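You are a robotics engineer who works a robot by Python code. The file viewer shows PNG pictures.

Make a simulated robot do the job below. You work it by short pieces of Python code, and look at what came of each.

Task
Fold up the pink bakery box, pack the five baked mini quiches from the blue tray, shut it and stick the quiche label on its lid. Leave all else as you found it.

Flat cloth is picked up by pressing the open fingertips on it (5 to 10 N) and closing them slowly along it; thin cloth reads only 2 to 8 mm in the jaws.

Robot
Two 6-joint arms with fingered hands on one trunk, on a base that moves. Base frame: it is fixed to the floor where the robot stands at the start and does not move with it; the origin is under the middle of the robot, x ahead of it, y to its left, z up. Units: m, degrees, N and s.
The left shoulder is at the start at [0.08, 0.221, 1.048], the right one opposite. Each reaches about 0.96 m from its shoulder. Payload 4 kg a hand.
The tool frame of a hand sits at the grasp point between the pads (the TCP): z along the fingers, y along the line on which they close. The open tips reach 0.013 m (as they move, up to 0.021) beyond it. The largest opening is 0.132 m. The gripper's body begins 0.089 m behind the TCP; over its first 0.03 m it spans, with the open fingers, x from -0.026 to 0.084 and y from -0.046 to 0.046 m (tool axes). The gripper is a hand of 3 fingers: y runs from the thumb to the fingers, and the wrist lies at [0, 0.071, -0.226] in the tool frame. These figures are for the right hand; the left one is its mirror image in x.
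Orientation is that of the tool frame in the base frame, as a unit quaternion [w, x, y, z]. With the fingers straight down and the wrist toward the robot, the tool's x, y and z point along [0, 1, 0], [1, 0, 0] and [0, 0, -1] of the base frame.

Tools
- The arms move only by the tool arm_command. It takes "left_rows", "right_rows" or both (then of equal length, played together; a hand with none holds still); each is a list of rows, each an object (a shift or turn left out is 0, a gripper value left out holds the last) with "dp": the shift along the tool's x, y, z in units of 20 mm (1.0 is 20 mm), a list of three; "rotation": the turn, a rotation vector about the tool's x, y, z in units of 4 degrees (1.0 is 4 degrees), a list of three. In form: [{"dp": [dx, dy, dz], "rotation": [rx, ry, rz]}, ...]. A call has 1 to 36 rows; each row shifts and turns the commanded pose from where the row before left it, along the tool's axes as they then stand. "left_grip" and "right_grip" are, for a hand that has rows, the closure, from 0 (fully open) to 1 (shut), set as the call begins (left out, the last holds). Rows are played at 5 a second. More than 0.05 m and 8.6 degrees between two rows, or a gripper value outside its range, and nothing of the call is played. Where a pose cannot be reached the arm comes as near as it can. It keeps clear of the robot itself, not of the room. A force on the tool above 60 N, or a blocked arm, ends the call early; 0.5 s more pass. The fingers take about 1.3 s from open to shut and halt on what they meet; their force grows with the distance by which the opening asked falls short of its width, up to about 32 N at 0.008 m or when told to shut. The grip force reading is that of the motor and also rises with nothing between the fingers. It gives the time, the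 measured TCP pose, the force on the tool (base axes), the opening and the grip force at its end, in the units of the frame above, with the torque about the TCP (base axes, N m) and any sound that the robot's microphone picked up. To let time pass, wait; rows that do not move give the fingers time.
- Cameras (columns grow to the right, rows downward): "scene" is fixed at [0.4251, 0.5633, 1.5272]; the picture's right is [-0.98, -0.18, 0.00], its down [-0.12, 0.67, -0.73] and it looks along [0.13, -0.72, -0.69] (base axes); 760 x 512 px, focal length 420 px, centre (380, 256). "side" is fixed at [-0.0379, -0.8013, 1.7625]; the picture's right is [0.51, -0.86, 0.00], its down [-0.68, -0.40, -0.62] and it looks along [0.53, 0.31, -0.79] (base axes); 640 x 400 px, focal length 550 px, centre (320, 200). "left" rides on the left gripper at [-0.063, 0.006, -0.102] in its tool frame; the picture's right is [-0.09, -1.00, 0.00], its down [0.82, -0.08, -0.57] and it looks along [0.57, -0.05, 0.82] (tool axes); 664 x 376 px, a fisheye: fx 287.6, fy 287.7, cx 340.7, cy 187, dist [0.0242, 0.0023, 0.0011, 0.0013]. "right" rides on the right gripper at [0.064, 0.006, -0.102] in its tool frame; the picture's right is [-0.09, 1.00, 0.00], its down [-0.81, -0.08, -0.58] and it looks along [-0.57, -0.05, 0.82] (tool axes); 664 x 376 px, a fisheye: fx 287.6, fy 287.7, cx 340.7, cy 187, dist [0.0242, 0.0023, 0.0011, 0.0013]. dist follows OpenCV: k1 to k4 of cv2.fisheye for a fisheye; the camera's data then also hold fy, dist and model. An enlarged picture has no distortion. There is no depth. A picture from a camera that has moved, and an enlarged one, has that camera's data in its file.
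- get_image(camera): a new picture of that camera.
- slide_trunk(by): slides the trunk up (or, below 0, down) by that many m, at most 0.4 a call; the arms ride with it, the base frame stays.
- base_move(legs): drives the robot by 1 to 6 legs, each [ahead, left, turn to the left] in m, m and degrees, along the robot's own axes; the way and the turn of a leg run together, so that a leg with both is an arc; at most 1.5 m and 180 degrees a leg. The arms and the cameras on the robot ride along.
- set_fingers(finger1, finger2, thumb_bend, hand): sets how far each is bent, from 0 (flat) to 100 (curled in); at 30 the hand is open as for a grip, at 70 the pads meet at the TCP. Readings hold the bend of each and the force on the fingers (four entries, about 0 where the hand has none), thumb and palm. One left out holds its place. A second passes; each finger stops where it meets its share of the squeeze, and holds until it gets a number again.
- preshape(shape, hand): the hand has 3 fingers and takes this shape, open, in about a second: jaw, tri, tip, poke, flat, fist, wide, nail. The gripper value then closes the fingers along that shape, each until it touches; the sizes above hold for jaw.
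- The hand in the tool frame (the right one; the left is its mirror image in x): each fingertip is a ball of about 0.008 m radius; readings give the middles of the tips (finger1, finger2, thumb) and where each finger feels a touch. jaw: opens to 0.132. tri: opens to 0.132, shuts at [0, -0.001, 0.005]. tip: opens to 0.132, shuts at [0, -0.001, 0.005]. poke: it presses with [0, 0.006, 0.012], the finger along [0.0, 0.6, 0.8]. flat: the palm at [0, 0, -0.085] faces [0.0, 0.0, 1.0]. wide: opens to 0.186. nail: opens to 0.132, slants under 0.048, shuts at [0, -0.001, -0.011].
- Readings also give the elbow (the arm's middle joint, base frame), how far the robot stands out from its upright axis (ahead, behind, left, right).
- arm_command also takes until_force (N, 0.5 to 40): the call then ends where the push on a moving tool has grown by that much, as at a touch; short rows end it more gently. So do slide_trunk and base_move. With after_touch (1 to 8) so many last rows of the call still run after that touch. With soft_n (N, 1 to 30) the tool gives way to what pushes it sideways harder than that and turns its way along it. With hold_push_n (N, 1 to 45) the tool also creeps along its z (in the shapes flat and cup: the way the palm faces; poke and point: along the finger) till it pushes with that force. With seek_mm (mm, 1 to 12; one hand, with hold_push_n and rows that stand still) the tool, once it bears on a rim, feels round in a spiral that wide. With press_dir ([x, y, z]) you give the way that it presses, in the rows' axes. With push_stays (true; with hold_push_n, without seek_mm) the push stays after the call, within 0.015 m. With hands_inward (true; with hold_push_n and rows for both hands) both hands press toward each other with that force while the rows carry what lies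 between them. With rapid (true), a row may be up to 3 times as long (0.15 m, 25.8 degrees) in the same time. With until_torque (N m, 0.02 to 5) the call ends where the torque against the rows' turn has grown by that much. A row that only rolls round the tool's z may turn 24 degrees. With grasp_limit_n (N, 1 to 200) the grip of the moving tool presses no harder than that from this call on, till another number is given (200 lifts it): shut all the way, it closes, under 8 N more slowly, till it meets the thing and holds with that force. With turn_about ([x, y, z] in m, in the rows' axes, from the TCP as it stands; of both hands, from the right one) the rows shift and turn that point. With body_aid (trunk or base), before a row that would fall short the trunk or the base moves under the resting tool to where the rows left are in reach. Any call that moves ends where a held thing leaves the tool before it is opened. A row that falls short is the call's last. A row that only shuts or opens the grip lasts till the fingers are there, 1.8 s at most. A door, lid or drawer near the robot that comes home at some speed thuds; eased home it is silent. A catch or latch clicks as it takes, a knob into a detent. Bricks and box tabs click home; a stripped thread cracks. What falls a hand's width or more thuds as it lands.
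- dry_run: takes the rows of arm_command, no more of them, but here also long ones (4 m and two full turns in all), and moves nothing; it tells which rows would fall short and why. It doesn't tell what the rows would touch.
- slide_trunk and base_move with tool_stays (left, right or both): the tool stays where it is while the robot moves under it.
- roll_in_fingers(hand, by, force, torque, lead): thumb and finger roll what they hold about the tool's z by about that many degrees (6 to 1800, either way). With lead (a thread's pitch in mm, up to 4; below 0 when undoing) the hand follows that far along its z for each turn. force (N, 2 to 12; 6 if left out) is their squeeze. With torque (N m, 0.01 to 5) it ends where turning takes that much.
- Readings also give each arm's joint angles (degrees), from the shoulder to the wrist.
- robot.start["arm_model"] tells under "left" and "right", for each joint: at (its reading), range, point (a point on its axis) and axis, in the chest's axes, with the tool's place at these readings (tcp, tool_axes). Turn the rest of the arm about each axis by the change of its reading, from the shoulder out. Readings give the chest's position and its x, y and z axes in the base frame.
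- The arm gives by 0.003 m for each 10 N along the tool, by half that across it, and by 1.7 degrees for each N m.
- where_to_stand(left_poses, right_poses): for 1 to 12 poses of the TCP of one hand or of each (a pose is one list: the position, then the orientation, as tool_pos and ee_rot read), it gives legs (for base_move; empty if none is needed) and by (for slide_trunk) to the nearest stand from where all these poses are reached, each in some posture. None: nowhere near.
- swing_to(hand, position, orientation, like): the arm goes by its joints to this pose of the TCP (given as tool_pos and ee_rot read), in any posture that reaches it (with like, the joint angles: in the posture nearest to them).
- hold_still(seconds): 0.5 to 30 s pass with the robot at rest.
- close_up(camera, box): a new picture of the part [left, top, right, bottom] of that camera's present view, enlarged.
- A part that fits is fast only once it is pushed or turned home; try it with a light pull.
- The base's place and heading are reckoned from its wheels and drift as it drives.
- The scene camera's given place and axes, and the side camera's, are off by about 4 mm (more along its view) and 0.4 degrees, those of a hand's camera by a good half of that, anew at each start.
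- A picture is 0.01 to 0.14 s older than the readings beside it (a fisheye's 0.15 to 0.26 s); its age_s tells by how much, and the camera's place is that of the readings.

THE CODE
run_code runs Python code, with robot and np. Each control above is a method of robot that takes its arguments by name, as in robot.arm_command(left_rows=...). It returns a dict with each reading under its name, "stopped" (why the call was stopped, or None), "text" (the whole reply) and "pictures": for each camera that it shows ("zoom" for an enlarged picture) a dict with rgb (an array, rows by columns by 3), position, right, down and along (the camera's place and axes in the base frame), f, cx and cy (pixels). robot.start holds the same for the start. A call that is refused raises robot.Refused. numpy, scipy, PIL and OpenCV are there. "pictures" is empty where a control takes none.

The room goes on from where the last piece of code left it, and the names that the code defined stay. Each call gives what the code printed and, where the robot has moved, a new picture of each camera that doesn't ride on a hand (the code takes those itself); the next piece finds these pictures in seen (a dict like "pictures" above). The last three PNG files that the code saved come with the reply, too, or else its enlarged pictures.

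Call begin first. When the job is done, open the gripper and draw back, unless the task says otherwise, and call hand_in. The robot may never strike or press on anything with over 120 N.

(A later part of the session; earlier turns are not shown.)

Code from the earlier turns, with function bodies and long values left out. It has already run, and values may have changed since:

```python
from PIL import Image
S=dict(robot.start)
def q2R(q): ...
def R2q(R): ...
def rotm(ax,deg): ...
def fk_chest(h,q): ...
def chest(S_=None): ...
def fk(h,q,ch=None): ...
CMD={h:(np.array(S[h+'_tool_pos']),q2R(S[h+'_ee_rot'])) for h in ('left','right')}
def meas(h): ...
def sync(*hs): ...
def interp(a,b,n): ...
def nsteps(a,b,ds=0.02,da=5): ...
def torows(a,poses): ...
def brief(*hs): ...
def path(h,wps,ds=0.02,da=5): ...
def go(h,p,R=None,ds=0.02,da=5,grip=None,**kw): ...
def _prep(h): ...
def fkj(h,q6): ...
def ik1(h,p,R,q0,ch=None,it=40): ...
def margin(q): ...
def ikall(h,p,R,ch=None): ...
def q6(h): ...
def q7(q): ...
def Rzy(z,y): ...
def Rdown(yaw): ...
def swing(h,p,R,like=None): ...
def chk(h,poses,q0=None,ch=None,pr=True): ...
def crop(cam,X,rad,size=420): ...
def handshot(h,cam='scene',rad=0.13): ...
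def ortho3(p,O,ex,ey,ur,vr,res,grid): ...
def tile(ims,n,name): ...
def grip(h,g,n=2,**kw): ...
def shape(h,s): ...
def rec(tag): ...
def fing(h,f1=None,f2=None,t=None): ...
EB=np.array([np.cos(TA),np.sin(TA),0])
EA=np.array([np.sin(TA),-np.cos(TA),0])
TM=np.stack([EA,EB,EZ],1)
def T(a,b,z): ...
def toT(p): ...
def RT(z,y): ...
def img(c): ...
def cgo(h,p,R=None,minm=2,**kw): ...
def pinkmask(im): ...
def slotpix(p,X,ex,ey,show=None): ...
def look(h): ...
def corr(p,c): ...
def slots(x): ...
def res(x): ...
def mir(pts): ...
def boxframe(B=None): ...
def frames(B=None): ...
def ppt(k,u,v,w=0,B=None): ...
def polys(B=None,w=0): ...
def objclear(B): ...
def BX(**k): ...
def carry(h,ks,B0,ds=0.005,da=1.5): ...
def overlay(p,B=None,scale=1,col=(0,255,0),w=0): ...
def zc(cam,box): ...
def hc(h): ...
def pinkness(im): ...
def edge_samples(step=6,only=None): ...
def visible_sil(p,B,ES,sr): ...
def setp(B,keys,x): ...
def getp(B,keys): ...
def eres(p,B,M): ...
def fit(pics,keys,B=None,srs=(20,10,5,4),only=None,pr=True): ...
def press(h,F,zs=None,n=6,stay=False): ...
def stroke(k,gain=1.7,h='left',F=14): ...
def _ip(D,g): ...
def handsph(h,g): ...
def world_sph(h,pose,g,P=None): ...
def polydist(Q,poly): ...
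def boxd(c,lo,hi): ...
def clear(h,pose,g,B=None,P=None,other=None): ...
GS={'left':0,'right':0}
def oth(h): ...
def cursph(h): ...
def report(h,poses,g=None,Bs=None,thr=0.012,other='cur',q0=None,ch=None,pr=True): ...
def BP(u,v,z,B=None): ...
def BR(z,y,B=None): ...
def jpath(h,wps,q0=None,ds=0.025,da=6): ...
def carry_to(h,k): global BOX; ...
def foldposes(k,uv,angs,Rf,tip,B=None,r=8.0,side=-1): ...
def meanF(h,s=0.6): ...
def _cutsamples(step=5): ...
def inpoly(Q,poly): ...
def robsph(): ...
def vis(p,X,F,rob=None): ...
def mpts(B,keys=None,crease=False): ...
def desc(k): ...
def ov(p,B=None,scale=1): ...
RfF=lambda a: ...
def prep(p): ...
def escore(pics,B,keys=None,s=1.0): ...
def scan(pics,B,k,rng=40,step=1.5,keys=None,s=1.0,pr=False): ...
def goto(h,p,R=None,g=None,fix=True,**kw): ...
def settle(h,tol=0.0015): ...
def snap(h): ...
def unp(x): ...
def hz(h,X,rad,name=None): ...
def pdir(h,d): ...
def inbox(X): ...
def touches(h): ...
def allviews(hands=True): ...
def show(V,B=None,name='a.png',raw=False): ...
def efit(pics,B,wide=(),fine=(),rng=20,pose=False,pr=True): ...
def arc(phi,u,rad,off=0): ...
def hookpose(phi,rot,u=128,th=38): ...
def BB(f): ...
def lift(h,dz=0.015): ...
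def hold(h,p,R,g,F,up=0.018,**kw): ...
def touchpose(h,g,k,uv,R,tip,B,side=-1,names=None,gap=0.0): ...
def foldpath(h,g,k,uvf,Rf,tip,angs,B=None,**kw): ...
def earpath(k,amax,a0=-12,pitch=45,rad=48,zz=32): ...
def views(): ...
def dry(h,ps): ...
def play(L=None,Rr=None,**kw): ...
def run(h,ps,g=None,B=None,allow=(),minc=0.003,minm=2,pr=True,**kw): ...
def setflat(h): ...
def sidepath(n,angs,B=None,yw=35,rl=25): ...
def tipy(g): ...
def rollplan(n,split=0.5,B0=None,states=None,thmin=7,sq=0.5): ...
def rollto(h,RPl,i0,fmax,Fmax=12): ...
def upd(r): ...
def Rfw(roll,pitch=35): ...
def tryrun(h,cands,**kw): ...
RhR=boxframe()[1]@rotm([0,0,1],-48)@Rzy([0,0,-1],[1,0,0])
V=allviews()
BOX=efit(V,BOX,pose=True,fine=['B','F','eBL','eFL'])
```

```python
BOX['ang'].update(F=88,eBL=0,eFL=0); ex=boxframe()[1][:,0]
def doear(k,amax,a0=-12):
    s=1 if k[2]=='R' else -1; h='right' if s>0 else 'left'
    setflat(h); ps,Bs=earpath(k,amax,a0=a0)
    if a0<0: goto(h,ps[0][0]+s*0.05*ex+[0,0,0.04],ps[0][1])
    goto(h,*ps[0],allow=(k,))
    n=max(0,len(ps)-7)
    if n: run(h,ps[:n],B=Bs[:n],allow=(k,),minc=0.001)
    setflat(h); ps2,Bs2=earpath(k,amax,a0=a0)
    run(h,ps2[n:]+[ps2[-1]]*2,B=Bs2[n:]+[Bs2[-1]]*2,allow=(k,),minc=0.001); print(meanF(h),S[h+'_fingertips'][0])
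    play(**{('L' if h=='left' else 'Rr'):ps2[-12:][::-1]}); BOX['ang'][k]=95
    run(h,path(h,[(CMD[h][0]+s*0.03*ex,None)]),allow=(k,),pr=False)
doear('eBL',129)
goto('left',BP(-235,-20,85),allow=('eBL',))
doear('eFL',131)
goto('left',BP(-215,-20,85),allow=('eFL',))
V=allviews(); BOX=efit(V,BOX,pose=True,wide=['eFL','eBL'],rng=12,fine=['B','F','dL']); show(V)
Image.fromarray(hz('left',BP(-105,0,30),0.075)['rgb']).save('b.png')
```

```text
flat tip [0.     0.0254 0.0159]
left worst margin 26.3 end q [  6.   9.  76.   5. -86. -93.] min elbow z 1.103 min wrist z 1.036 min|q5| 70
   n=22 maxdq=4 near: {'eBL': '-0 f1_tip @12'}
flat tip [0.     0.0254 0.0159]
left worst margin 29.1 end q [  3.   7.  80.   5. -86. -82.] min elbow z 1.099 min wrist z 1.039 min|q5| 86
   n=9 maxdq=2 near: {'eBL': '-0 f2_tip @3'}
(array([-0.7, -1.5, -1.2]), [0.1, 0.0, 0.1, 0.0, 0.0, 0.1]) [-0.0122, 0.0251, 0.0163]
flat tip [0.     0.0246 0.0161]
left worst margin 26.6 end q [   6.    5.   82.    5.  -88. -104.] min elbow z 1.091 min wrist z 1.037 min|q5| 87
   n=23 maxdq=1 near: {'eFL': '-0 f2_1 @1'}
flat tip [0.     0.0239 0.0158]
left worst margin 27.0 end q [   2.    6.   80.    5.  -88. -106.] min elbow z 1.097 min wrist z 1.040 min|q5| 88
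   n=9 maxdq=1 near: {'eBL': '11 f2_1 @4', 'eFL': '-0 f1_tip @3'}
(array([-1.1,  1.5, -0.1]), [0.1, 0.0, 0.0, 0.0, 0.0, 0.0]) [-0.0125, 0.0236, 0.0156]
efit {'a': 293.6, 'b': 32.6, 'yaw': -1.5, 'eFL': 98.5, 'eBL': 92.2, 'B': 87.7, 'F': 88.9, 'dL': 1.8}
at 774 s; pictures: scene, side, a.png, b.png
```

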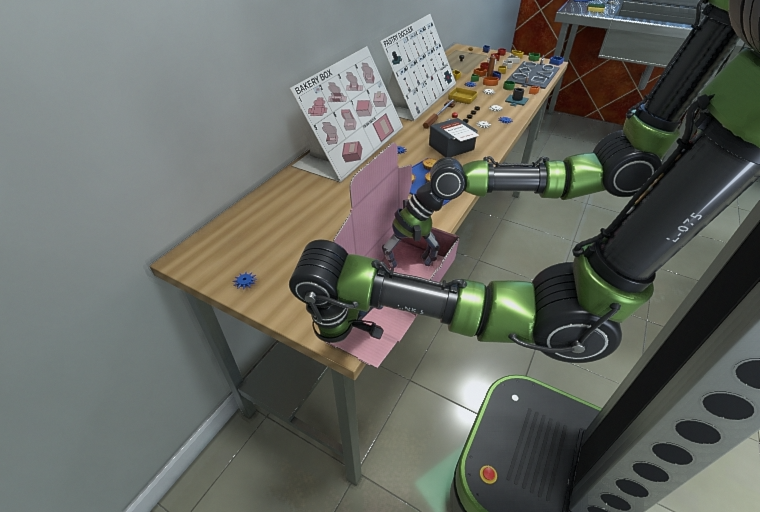

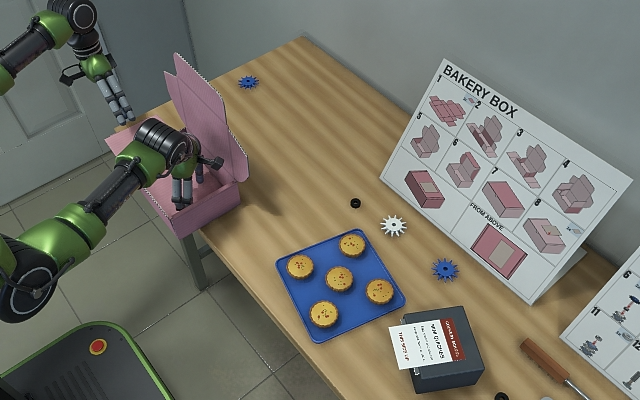

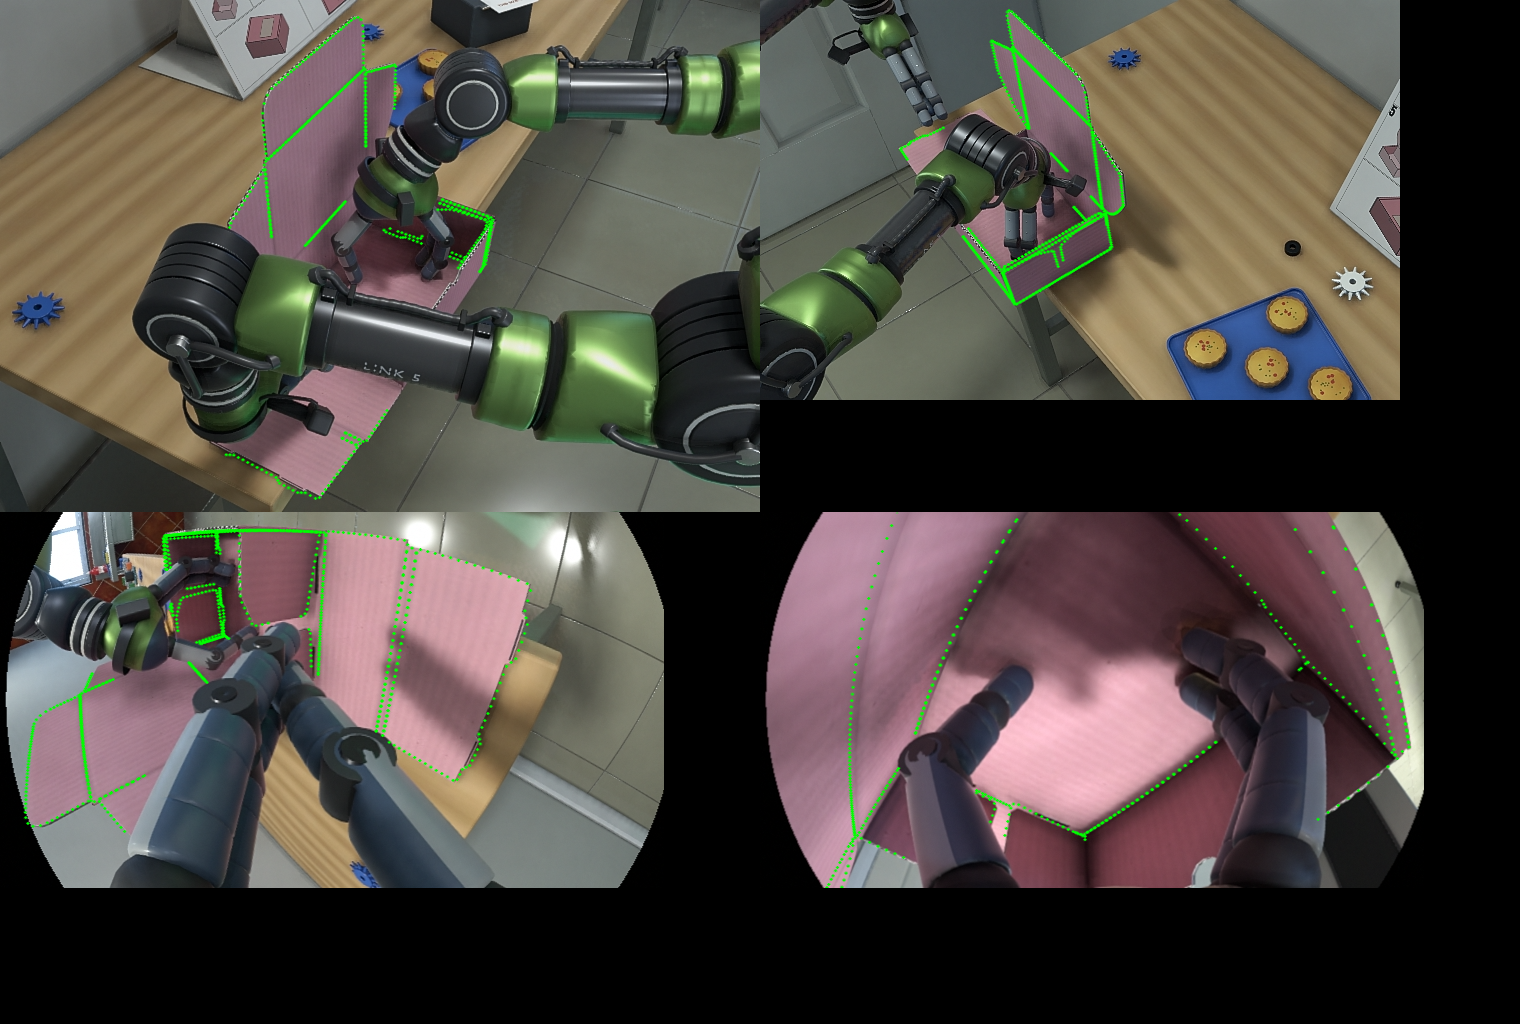

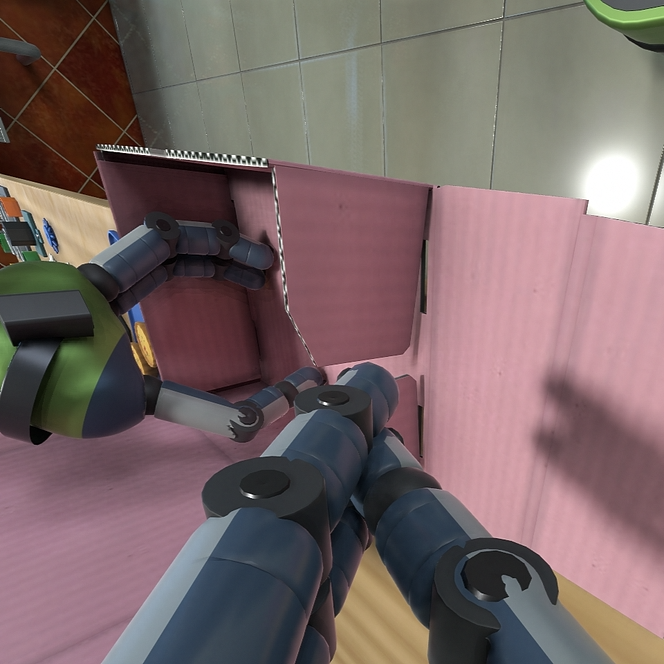

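```python
setflat('left')
ps,Bs=sidepath('L',np.r_[np.arange(-8,88,4),88,90],yw=50); pre=(ps[0][0]-0.045*EB-0.01*EA,ps[0][1])
a=path('left',[(CMD['left'][0]-0.11*EB,None),(pre[0]+[0,0,0.05]-0.02*EB,pre[1]),pre,ps[0]])
w,best,o=report('left',a); w2,best2,_=report('left',ps,Bs=Bs,q0=o[-1][0]); d=dry('left',a+ps); print(d)
if min(w,w2)>3 and not d and best2['table'][0]>0.002:
    run('left',a[:-3],pr=False); settle('left'); run('left',a[-3:],pr=False,minc=0.002)
    for i,j in((0,7),(7,12),(12,16),(16,19),(19,22),(22,24),(24,26)):
        play(L=ps[i:j]); F_=meanF('left'); print(Bs[j-1]['ang']['SL'],F_)
        if np.linalg.norm(F_[0])>6: break
    V=allviews(); Bt=efit(V,Bs[j-1],wide=['SL'],rng=10,fine=['IL','B','dL','F']); show(V,Bt)
```

```text
flat tip [0.     0.0249 0.0159]
left worst margin 15.4 end q [  36.    4.   38.   65.  -62. -131.] min elbow z 1.090 min wrist z 0.813 min|q5| 62
   n=25 maxdq=9 near: {'SL': '10 f1_1 @24', 'TL': '10 f2_1 @24', 'IL': '9 f2_1 @24', 'table': '3 f2_tip @24'}
left worst margin 35.6 end q [  5. -18. 104.   1. -68. -61.] min elbow z 1.090 min wrist z 0.813 min|q5| 62
   n=26 maxdq=5 near: {'eFL': '10 f1_tip @25', 'SL': '-0 f1_1 @4', 'TL': '-1 f2_1 @0', 'IL': '-4 f2_1 @0', 'table': '3 f2_tip @4'}
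[]
16 (array([ 0.7, -0.9, -1.4]), [2.6, 0.0, 0.0, 0.0, 0.0, 0.0])
36 (array([-1.5,  0.1, -1.7]), [4.1, 0.0, 0.0, 0.0, 0.1, 0.0])
52 (array([-2. , -1.6, -1.9]), [0.0, 0.0, 0.0, 0.1, 0.1, 0.0])
64 (array([-1.3, -0.8, -2. ]), [0.0, 0.0, 0.1, 0.1, 0.0, 0.1])
76 (array([-2.1, -0.2, -3.1]), [0.0, 0.0, 0.1, 0.0, 0.0, 0.1])
84 (array([-2. ,  0.5, -0.3]), [0.1, 0.0, 0.1, 0.0, 0.1, 0.1])
90 (array([-1. , -0.4,  0.2]), [0.0, 0.1, 0.1, 0.0, 0.0, 0.0])
efit {'SL': 88.7, 'IL': -0.1, 'B': 87.7, 'dL': 0.6, 'F': 88.9}
at 794 s; pictures: scene, side, a.png
```

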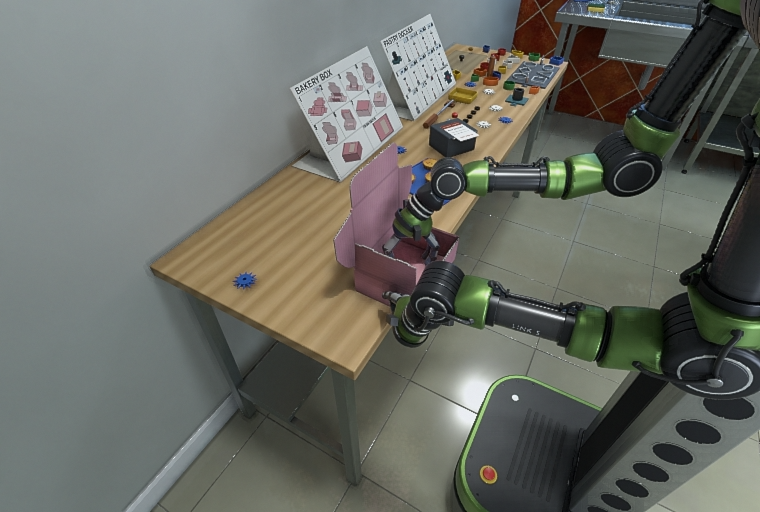

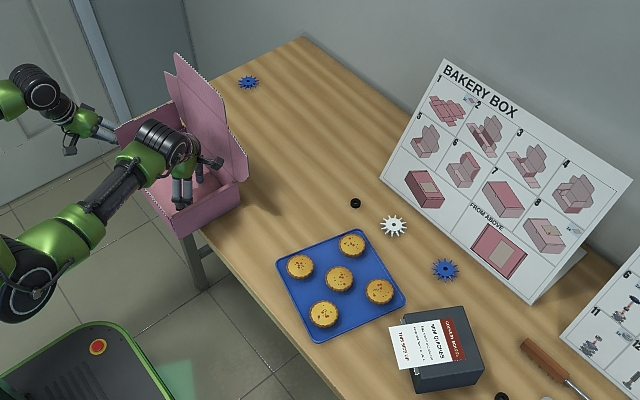

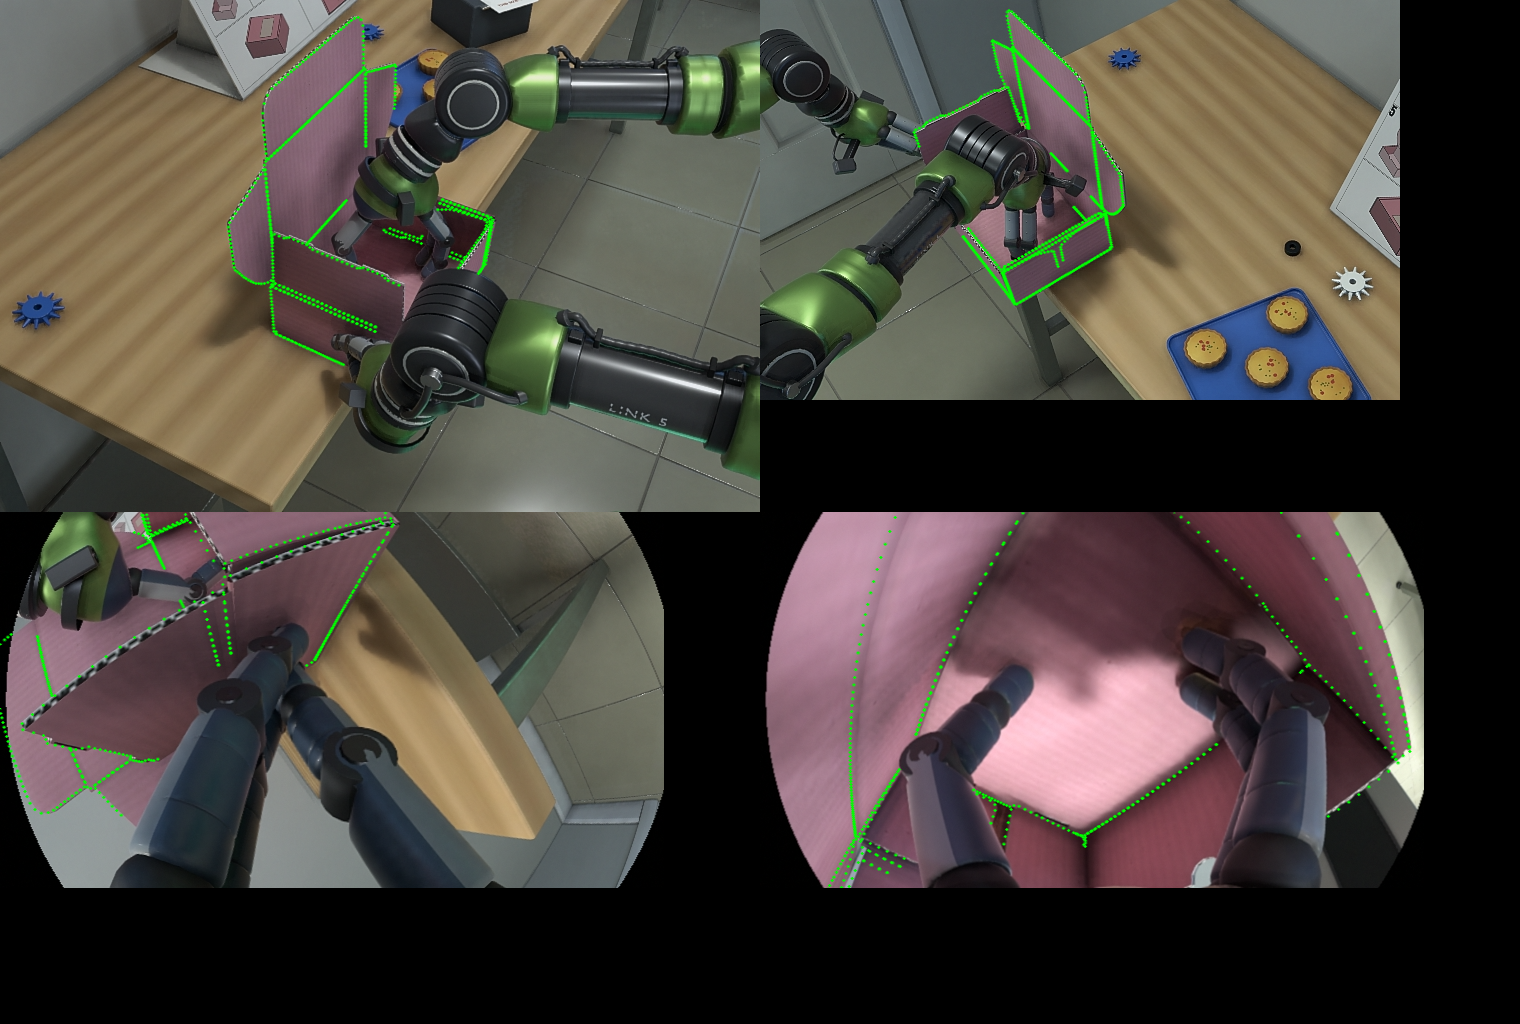

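```python
play(L=ps[12:][::-2]); BOX['ang']['SL']=60
Rs=boxframe()[1]@rotm([0,1,0],-50)@Rzy([0,0,-1],[1,0,0])
run('left',path('left',[(CMD['left'][0]-0.06*EA+[0,0,0.02],None),(BP(-255,-25,110),Rs)]),allow=('SL','TL','IL'))
shape('left','jaw'); grip('left',0.56,n=4); GS['left']=0.56; settle('left')
V=allviews(); BOX=efit(V,BOX,wide=['SL'],rng=10)
RP_=rollplan('L'); p0=RP_[0][0]
goto('left',p0[0]-0.012*EA+[0,0,0.012],p0[1],pr=True); goto('left',*p0,allow=('IL',),minc=0.002)
w,best,_=report('left',[x[0] for x in RP_],g=[x[1] for x in RP_],Bs=[x[2] for x in RP_]); d=dry('left',[x[0] for x in RP_]); print(d)
if w>3 and not d and best['other'][0]>0.015:
    ii=rollto('left',RP_,0,158)
    V=allviews(); Bt=efit(V,RP_[ii-1][2],fine=['IL','SL','F','B']); show(V,Bt); print(touches('left'))
    tile([hz('left',BP(-100,-70,65),0.025)['rgb'],hz('right',BP(-90,-40,10),0.035)['rgb']],2,'b.png')
```

```text
left worst margin 12.8 end q [  24.    9.   89.    9. -102. -114.] min elbow z 1.090 min wrist z 0.969 min|q5| 65
   n=13 maxdq=4 near: {}
efit {'SL': 58.6}
left worst margin 15.6 end q [  21.   11.   82.    8.  -97. -112.] min elbow z 1.105 min wrist z 1.090 min|q5| 97
   n=2 maxdq=4 near: {}
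left worst margin 11.5 end q [ -19.    9.   81.  -32. -100.  -76.] min elbow z 1.099 min wrist z 1.068 min|q5| 95
   n=34 maxdq=4 near: {'eBL': '1 f2_tip @33', 'eFL': '-6 f1_tip @33', 'SL': '-1 th_tip @33', 'TL': '7 th_tip @19', 'IL': '-0 f2_tip @21', 'other': '22 f2_0/palm @25'}
[]
64 0 (array([ 0.2,  0.5, -0.2]), [0.1, 0.2, 0.0, 0.0, 0.0, 0.0]) 0.0576
76 0 (array([-0. ,  0.6,  0.6]), [0.1, 0.3, 0.0, 0.0, 0.1, 0.1]) 0.0576
88 0 (array([-0.3, -0. , -0.2]), [0.1, 0.5, 0.0, 0.0, 0.1, 0.0]) 0.0576
90 15.0 (array([-1. ,  0.8,  0.1]), [0.2, 0.4, 0.0, 0.0, 0.1, 0.1]) 0.0573
90 37.5 (array([-1.6, -0.9,  1.4]), [0.2, 1.7, 0.0, 0.0, 0.1, 0.0]) 0.0572
90 60.0 (array([-1.7,  1.5,  1.1]), [0.0, 1.9, 0.1, 0.0, 0.1, 0.1]) 0.0581
90 82.5 (array([-1.5, -0.9,  1.1]), [1.8, 0.1, 0.0, 0.0, 0.0, 0.0]) 0.0576
90 97.5 (array([-1.2,  1.3,  2.2]), [1.5, 0.0, 0.1, 0.1, 0.2, 0.0]) 0.0579
90 105.0 (array([-3.6, -0.6,  1.9]), [0.8, 0.4, 0.0, 0.0, 2.8, 0.0]) 0.0501
90 112.5 (array([-1.7,  0.1,  3.1]), [0.6, 1.0, 0.0, 0.1, 1.7, 0.0]) 0.0508
90 120.0 (array([-0.9,  0.4,  1.8]), [0.4, 0.8, 0.1, 0.0, 0.9, 0.1]) 0.049
90 127.5 (array([-2.4, -0.8,  3.3]), [0.1, 1.8, 0.0, 0.1, 2.7, 0.1]) 0.0444
90 135.0 (array([-2.9,  0. ,  3.5]), [0.8, 0.8, 0.1, 0.0, 3.3, 0.0]) 0.0403
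90 142.5 (array([-2.8,  0.3,  4.4]), [1.0, 0.8, 0.0, 0.1, 3.0, 0.0]) 0.0375
90 150.0 (array([-2. ,  0. ,  3.5]), [0.8, 0.7, 0.0, 0.0, 2.8, 0.1]) 0.0302
90 157.5 (array([-1.9,  1. ,  4.5]), [1.2, 0.6, 0.1, 0.0, 3.3, 0.0]) 0.0256
efit {'IL': 73.1, 'SL': 92.6, 'F': 87.1, 'B': 87.8}
[array([-82. , -14.5,  35.3]), array([-81.7,   9.5,  34.1]), array([-110.9,   -1.5,   33.9])]
at 835 s; pictures: scene, side, a.png, b.png
```

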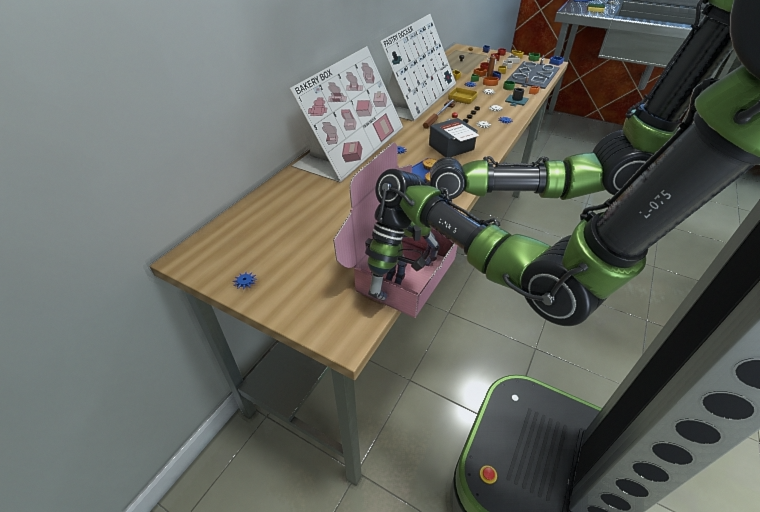

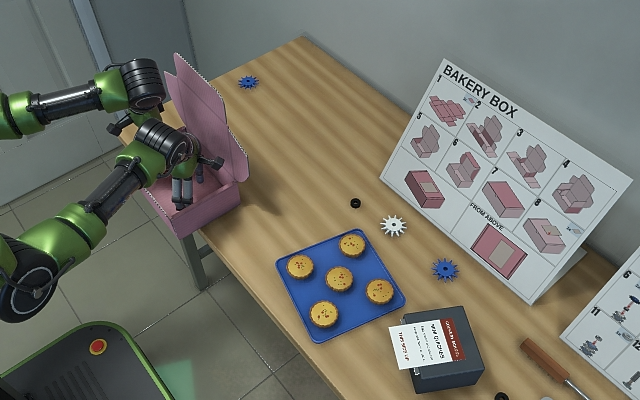

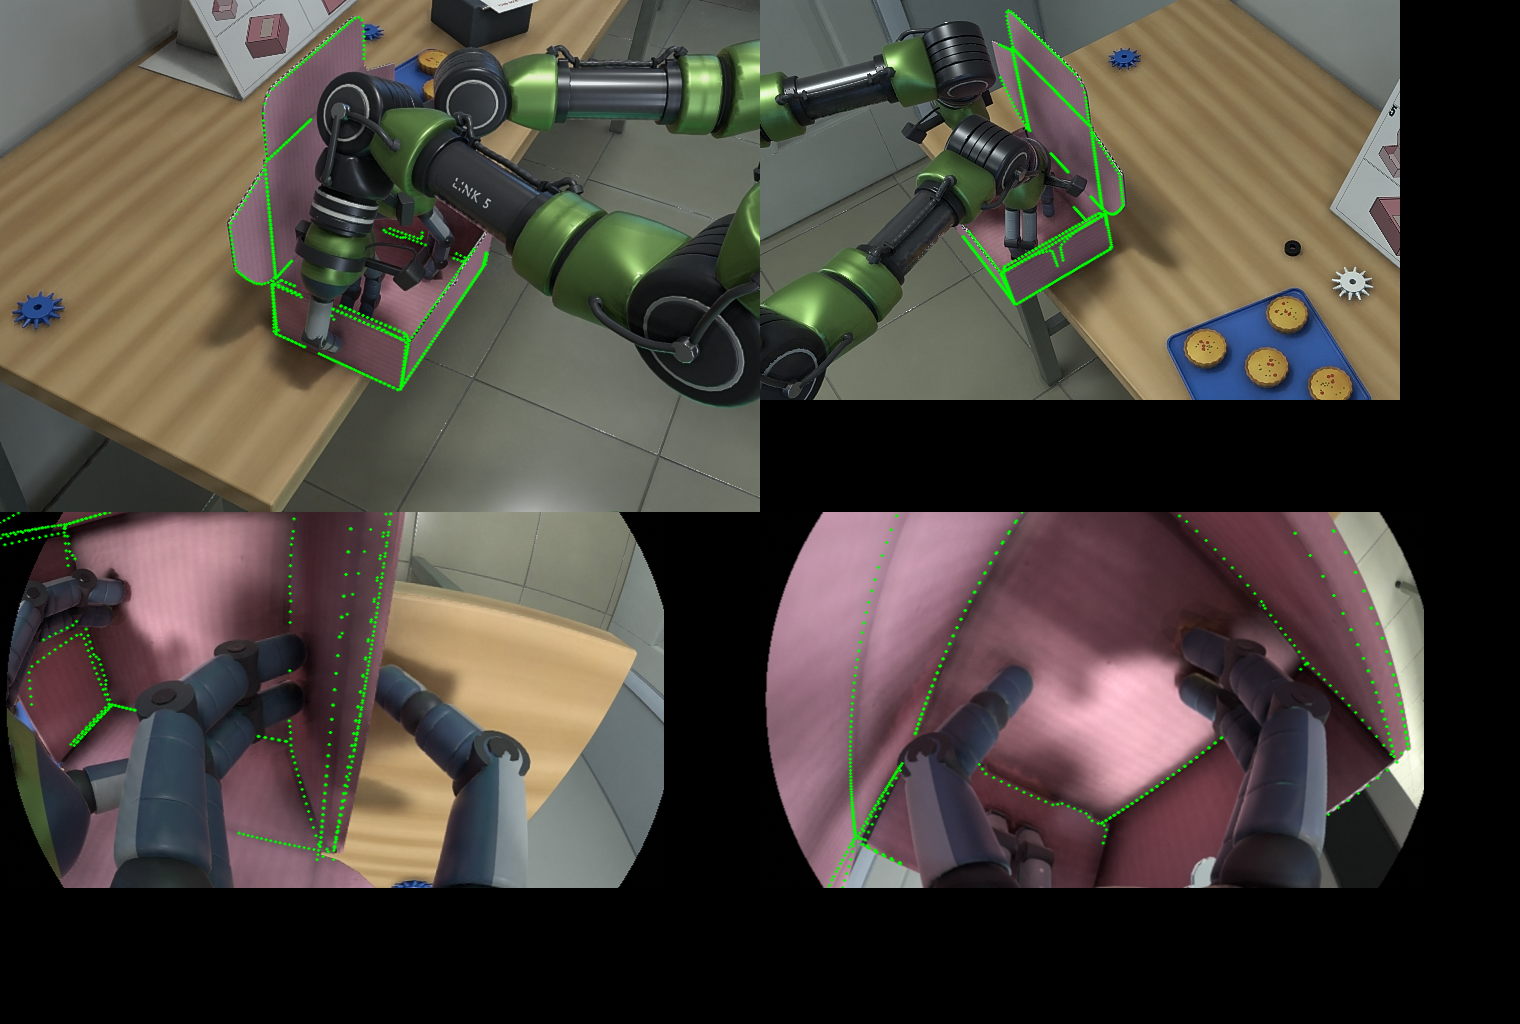

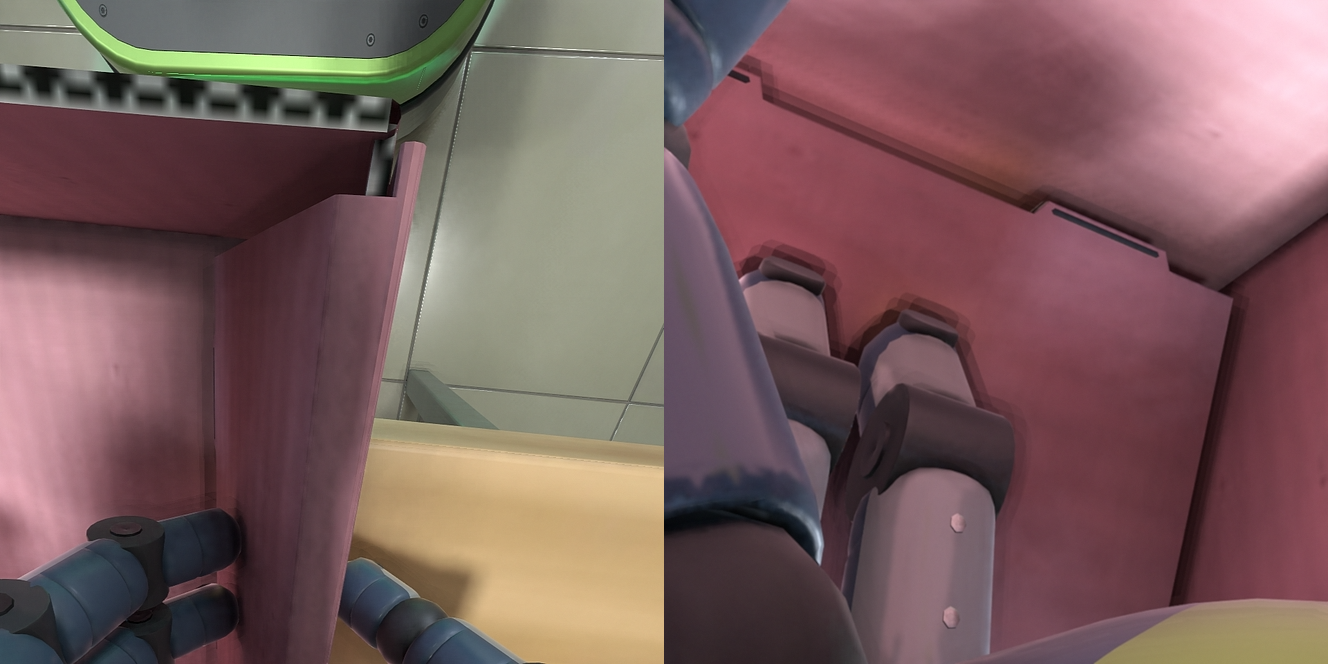

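```python
ex=boxframe()[1][:,0]
def stepL(du,dz,**kw):
    Fm=TM.T@S.get('left_mean force',S['left_wrist_force'])
    d=np.array([0,0,dz])+ex*(du+np.clip(Fm[0]*0.00015,-0.001,0.001))
    tg=(CMD['left'][0]+d,CMD['left'][1]); play(L=interp(CMD['left'],tg,2)+[tg],**kw); F_=meanF('left'); print(F_,S['left_width'],touches('left')); return F_[0]
for g in(0.84,0.88,0.92):
    stepL(-0.0022,0.0017,left_grip=g,grasp_limit_n=25)
for k in range(5):
    if S['left_width']<0.0125: break
    stepL(-0.001,0.0015,**(dict(left_grip=1.0,grasp_limit_n=28) if k==0 else {}))
GS['left']=0.92
tile([hz('left',BP(-100,-70,65),0.025)['rgb'],hz('right',BP(-97,-40,8),0.03)['rgb']],2,'b.png')
```

```text
(array([-1. ,  0.2, -0.6]), [1.4, 0.9, 0.1, 0.0, 3.3, 0.1]) 0.0225 [array([-87. , -12.1,  35.7]), array([-87.5,  11.4,  34.6]), array([-111.6,   -0.2,   34.1])]
(array([-1.3, -0.7, -1. ]), [3.6, 3.3, 0.0, 0.0, 8.6, 0.1]) 0.0183 [array([-91.2, -12.9,  38.7]), array([-90.1,  10.6,  37.8]), array([-111.1,   -0.2,   37.7])]
(array([ 4.7,  1.1, -3.4]), [11.6, 10.3, 0.0, 0.0, 18.2, 0.1]) 0.0166 [array([-90.4, -12.7,  39.7]), array([-90. ,   9.5,  38.9]), array([-110.6,   -0.4,   38.3])]
(array([ 5.8,  0.8, -4.6]), [13.0, 11.2, 0.0, 0.1, 19.3, 0.0]) 0.0166 [array([-91.1, -12.5,  42.3]), array([-91.2,  10.9,  40.5]), array([-110.7,    0.9,   40. ])]
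(array([ 6.4,  1.2, -4.1]), [13.3, 11.3, 0.1, 0.0, 19.3, 0.0]) 0.0166 [array([-92.1, -13. ,  42.6]), array([-90.7,   9.9,  41.2]), array([-109.5,   -0.7,   40.3])]
(array([ 5. ,  0.7, -4.6]), [12.5, 11.1, 0.1, 0.1, 19.6, 0.1]) 0.0163 [array([-91.2, -12.5,  44.4]), array([-91.1,  11.2,  42.8]), array([-109.6,   -0.8,   43.2])]
(array([ 4.2,  1.7, -5.2]), [11.3, 10.5, 0.0, 0.0, 18.0, 0.1]) 0.0156 [array([-92. , -12.1,  44.5]), array([-92.4,  10.6,  45.6]), array([-109.1,   -0.3,   44.2])]
(array([ 4.7,  0.7, -5.6]), [10.9, 9.9, 0.1, 0.0, 17.6, 0.1]) 0.0149 [array([-95.8, -12.8,  46.9]), array([-96.4,  10. ,  45. ]), array([-112.1,   -0.7,   44.8])]
at 851 s; pictures: scene, side, b.png
```

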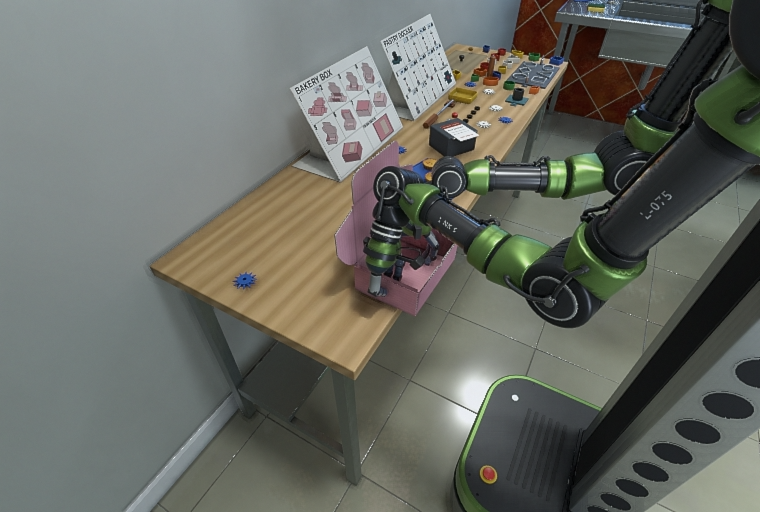

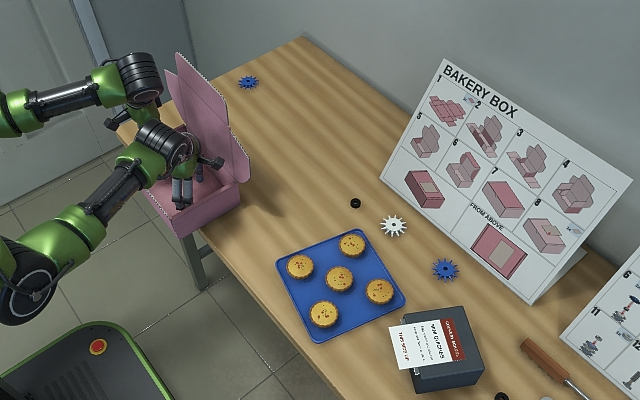

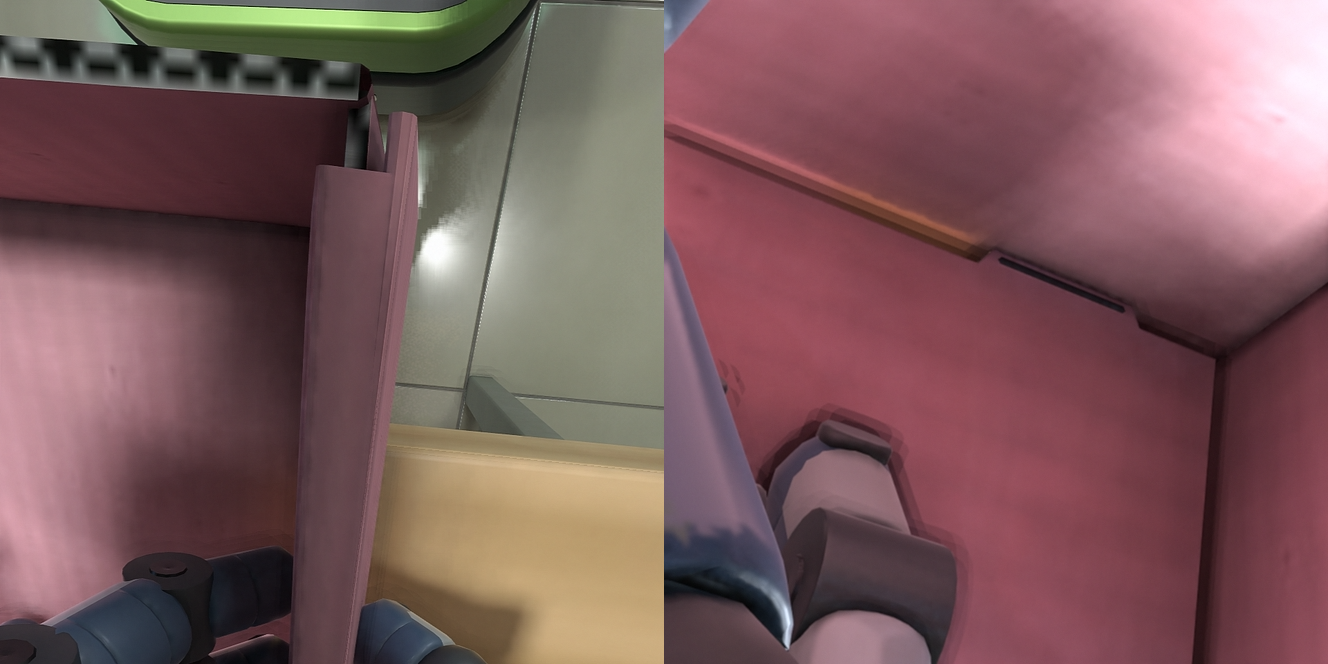

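```python
import inspect, time
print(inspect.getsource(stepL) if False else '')
r=robot.hold_still(seconds=0.5); upd(r); print(r['text'])
V=allviews()
print(BOX)
```

```text

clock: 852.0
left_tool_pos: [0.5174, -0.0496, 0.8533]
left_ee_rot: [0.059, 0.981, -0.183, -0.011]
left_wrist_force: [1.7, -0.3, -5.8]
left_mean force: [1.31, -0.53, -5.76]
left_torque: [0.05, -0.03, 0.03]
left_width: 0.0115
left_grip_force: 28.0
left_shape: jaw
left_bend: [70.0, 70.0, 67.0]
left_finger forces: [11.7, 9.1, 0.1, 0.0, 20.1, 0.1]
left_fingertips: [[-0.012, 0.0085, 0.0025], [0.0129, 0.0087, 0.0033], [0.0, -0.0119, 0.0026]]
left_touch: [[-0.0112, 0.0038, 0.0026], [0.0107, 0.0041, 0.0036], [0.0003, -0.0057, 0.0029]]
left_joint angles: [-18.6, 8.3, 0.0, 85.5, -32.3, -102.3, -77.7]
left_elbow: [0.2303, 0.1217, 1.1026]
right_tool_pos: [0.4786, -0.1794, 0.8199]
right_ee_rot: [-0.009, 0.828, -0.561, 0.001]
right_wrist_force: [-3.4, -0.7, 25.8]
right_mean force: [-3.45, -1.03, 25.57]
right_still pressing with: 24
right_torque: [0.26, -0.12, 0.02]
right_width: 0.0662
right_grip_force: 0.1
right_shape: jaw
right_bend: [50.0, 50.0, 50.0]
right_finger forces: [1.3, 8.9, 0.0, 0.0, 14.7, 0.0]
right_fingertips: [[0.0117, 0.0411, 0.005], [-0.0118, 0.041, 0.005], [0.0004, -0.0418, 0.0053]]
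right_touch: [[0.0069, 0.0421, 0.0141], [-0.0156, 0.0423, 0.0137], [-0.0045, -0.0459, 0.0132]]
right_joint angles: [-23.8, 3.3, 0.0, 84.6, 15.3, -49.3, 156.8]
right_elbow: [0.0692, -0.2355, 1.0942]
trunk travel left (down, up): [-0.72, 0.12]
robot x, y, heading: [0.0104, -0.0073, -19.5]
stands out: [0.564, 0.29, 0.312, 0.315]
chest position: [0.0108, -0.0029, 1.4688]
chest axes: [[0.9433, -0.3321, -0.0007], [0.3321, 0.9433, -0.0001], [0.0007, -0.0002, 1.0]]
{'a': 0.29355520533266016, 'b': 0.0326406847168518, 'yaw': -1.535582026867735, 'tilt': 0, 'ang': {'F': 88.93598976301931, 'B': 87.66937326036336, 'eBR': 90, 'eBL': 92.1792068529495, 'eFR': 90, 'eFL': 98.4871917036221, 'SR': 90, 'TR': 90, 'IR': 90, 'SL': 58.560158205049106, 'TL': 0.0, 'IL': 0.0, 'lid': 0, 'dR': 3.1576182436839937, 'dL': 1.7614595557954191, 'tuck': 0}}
at 853 s; pictures: scene, side, 1015_zoom.png, 1016_zoom.png
```

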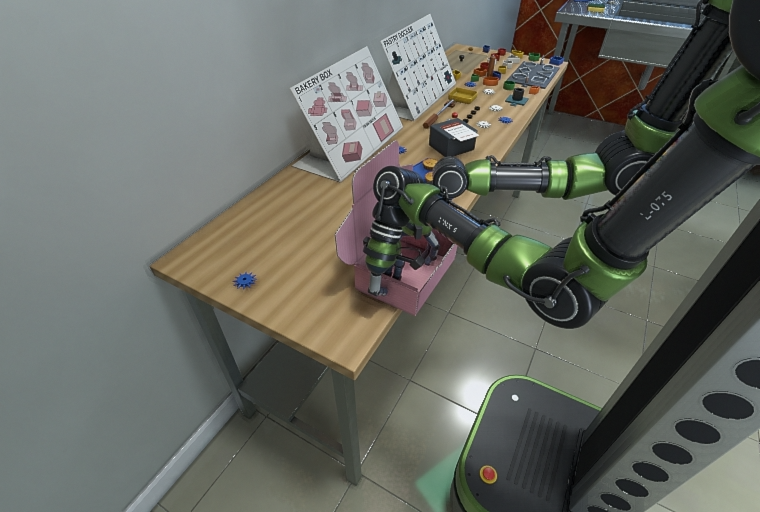

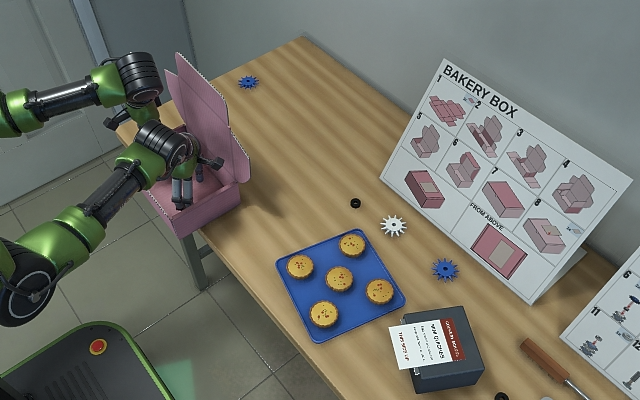

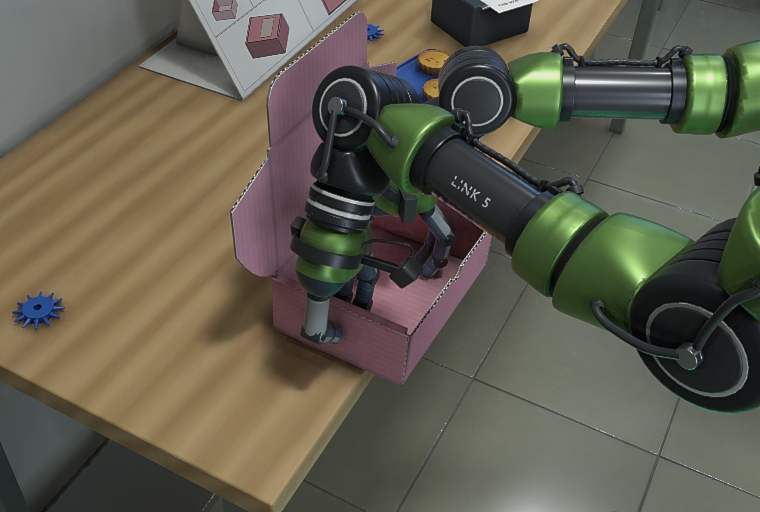

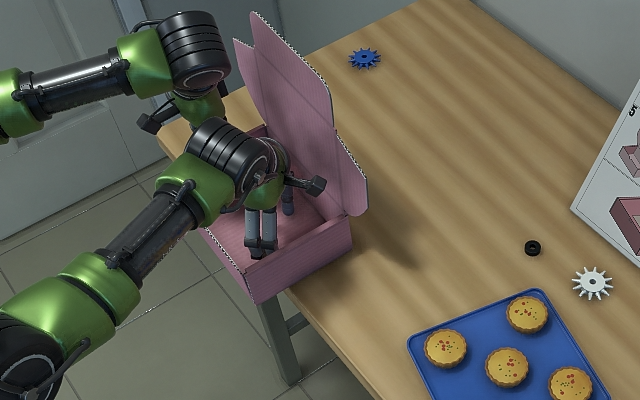

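```python
import dis
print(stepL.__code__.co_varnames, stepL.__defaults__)
for i in range(10):
    stepL(0,-1.5)
    F=meanF('left') if False else np.array(S['left_wrist_force'])
    print(i, np.round(inbox(meas('left')[0]),1), np.round(F,1), S['left_width'])
    if F[2]>7: break
```

```text
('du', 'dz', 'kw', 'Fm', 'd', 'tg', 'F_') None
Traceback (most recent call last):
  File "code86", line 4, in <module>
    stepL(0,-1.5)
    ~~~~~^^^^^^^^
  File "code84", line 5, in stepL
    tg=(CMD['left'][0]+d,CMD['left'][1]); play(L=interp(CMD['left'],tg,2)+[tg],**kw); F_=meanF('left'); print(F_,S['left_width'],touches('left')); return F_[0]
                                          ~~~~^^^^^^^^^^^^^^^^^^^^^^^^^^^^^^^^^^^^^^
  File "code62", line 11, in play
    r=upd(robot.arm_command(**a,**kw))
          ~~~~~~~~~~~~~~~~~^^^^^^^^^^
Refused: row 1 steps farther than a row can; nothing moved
at 853 s; pictures: scene, side
```

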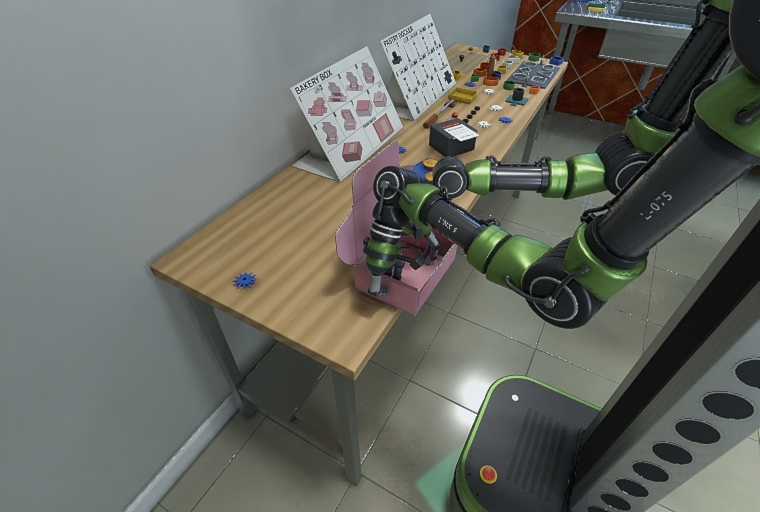

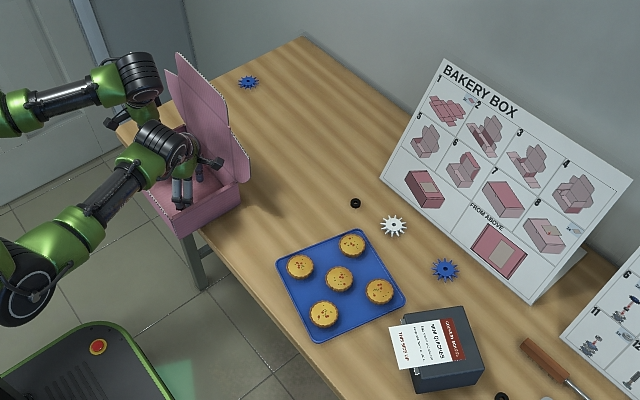

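```python
print(CMD['left'][0], meas('left')[0])
```

```text
[ 0.5183 -0.0492  0.8531] [ 0.5174 -0.0496  0.8528]
at 853 s; pictures: none, as the robot has not moved
```

```python
for i in range(10):
    F=stepL(0,-0.0015)
    if F[2]>7: break
```

```text
(array([-1.2,  1.1, -5.4]), [11.7, 9.1, 0.0, 0.1, 20.9, 0.0]) 0.0115 [array([-99.6, -12.3,  49. ]), array([-99.6,  11.8,  47.5]), array([-108.8,    0.4,   47.3])]
(array([-0.9,  0.8, -4.2]), [11.1, 8.7, 0.1, 0.1, 20.5, 0.0]) 0.0112 [array([-99.2, -11.5,  47.2]), array([-100.4,   11.5,   46.2]), array([-109.9,   -0.5,   44.6])]
(array([-1. , -0.4, -3.2]), [11.3, 8.7, 0.0, 0.1, 20.6, 0.0]) 0.0111 [array([-101.5,  -11.1,   46.4]), array([-100.2,   11.2,   45.8]), array([-110.9,    0.2,   42.2])]
(array([-0.6, -0.6, -1.8]), [11.7, 9.1, 0.0, 0.0, 21.2, 0.0]) 0.0112 [array([-100.8,  -12.7,   43.7]), array([-101.9,    9.5,   42.6]), array([-110.4,   -1.4,   42.1])]
(array([-2.2,  1.1, -2.9]), [11.4, 8.5, 0.0, 0.0, 21.5, 0.1]) 0.0112 [array([-100.8,  -12.6,   43.7]), array([-100. ,   10.6,   42.9]), array([-109.7,   -0.7,   41. ])]
(array([-1. ,  0.3, -1.4]), [11.6, 8.7, 0.0, 0.0, 21.6, 0.1]) 0.0104 [array([-101. ,  -12.5,   43.3]), array([-100.3,   10.1,   42.4]), array([-110.8,    0.6,   41.3])]
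(array([-2.5,  2.5,  0.2]), [11.8, 8.9, 0.0, 0.1, 21.9, 0.0]) 0.0104 [array([-100.2,  -11.8,   41. ]), array([-100.3,   10.3,   40.4]), array([-110.4,    0.4,   39. ])]
(array([-0.6,  0.6,  2.7]), [12.6, 10.7, 0.1, 0.0, 23.9, 0.0]) 0.0105 [array([-102.1,  -12.5,   41.8]), array([-101. ,   10.6,   39.8]), array([-111. ,   -0.6,   38.7])]
(array([-1. ,  0.1,  6.6]), [13.4, 10.9, 0.0, 0.1, 25.8, 0.0]) 0.0106 [array([-101.7,  -12.8,   40.9]), array([-100.9,   10.8,   39.4]), array([-111.5,   -0.1,   38.9])]
(array([-1.8,  1. ,  7.1]), [13.8, 11.2, 0.0, 0.0, 26.0, 0.1]) 0.0109 [array([-101.6,  -11.3,   40.2]), array([-102.2,   11.7,   38.8]), array([-111.2,    0.6,   38.1])]
at 869 s; pictures: scene, side
```

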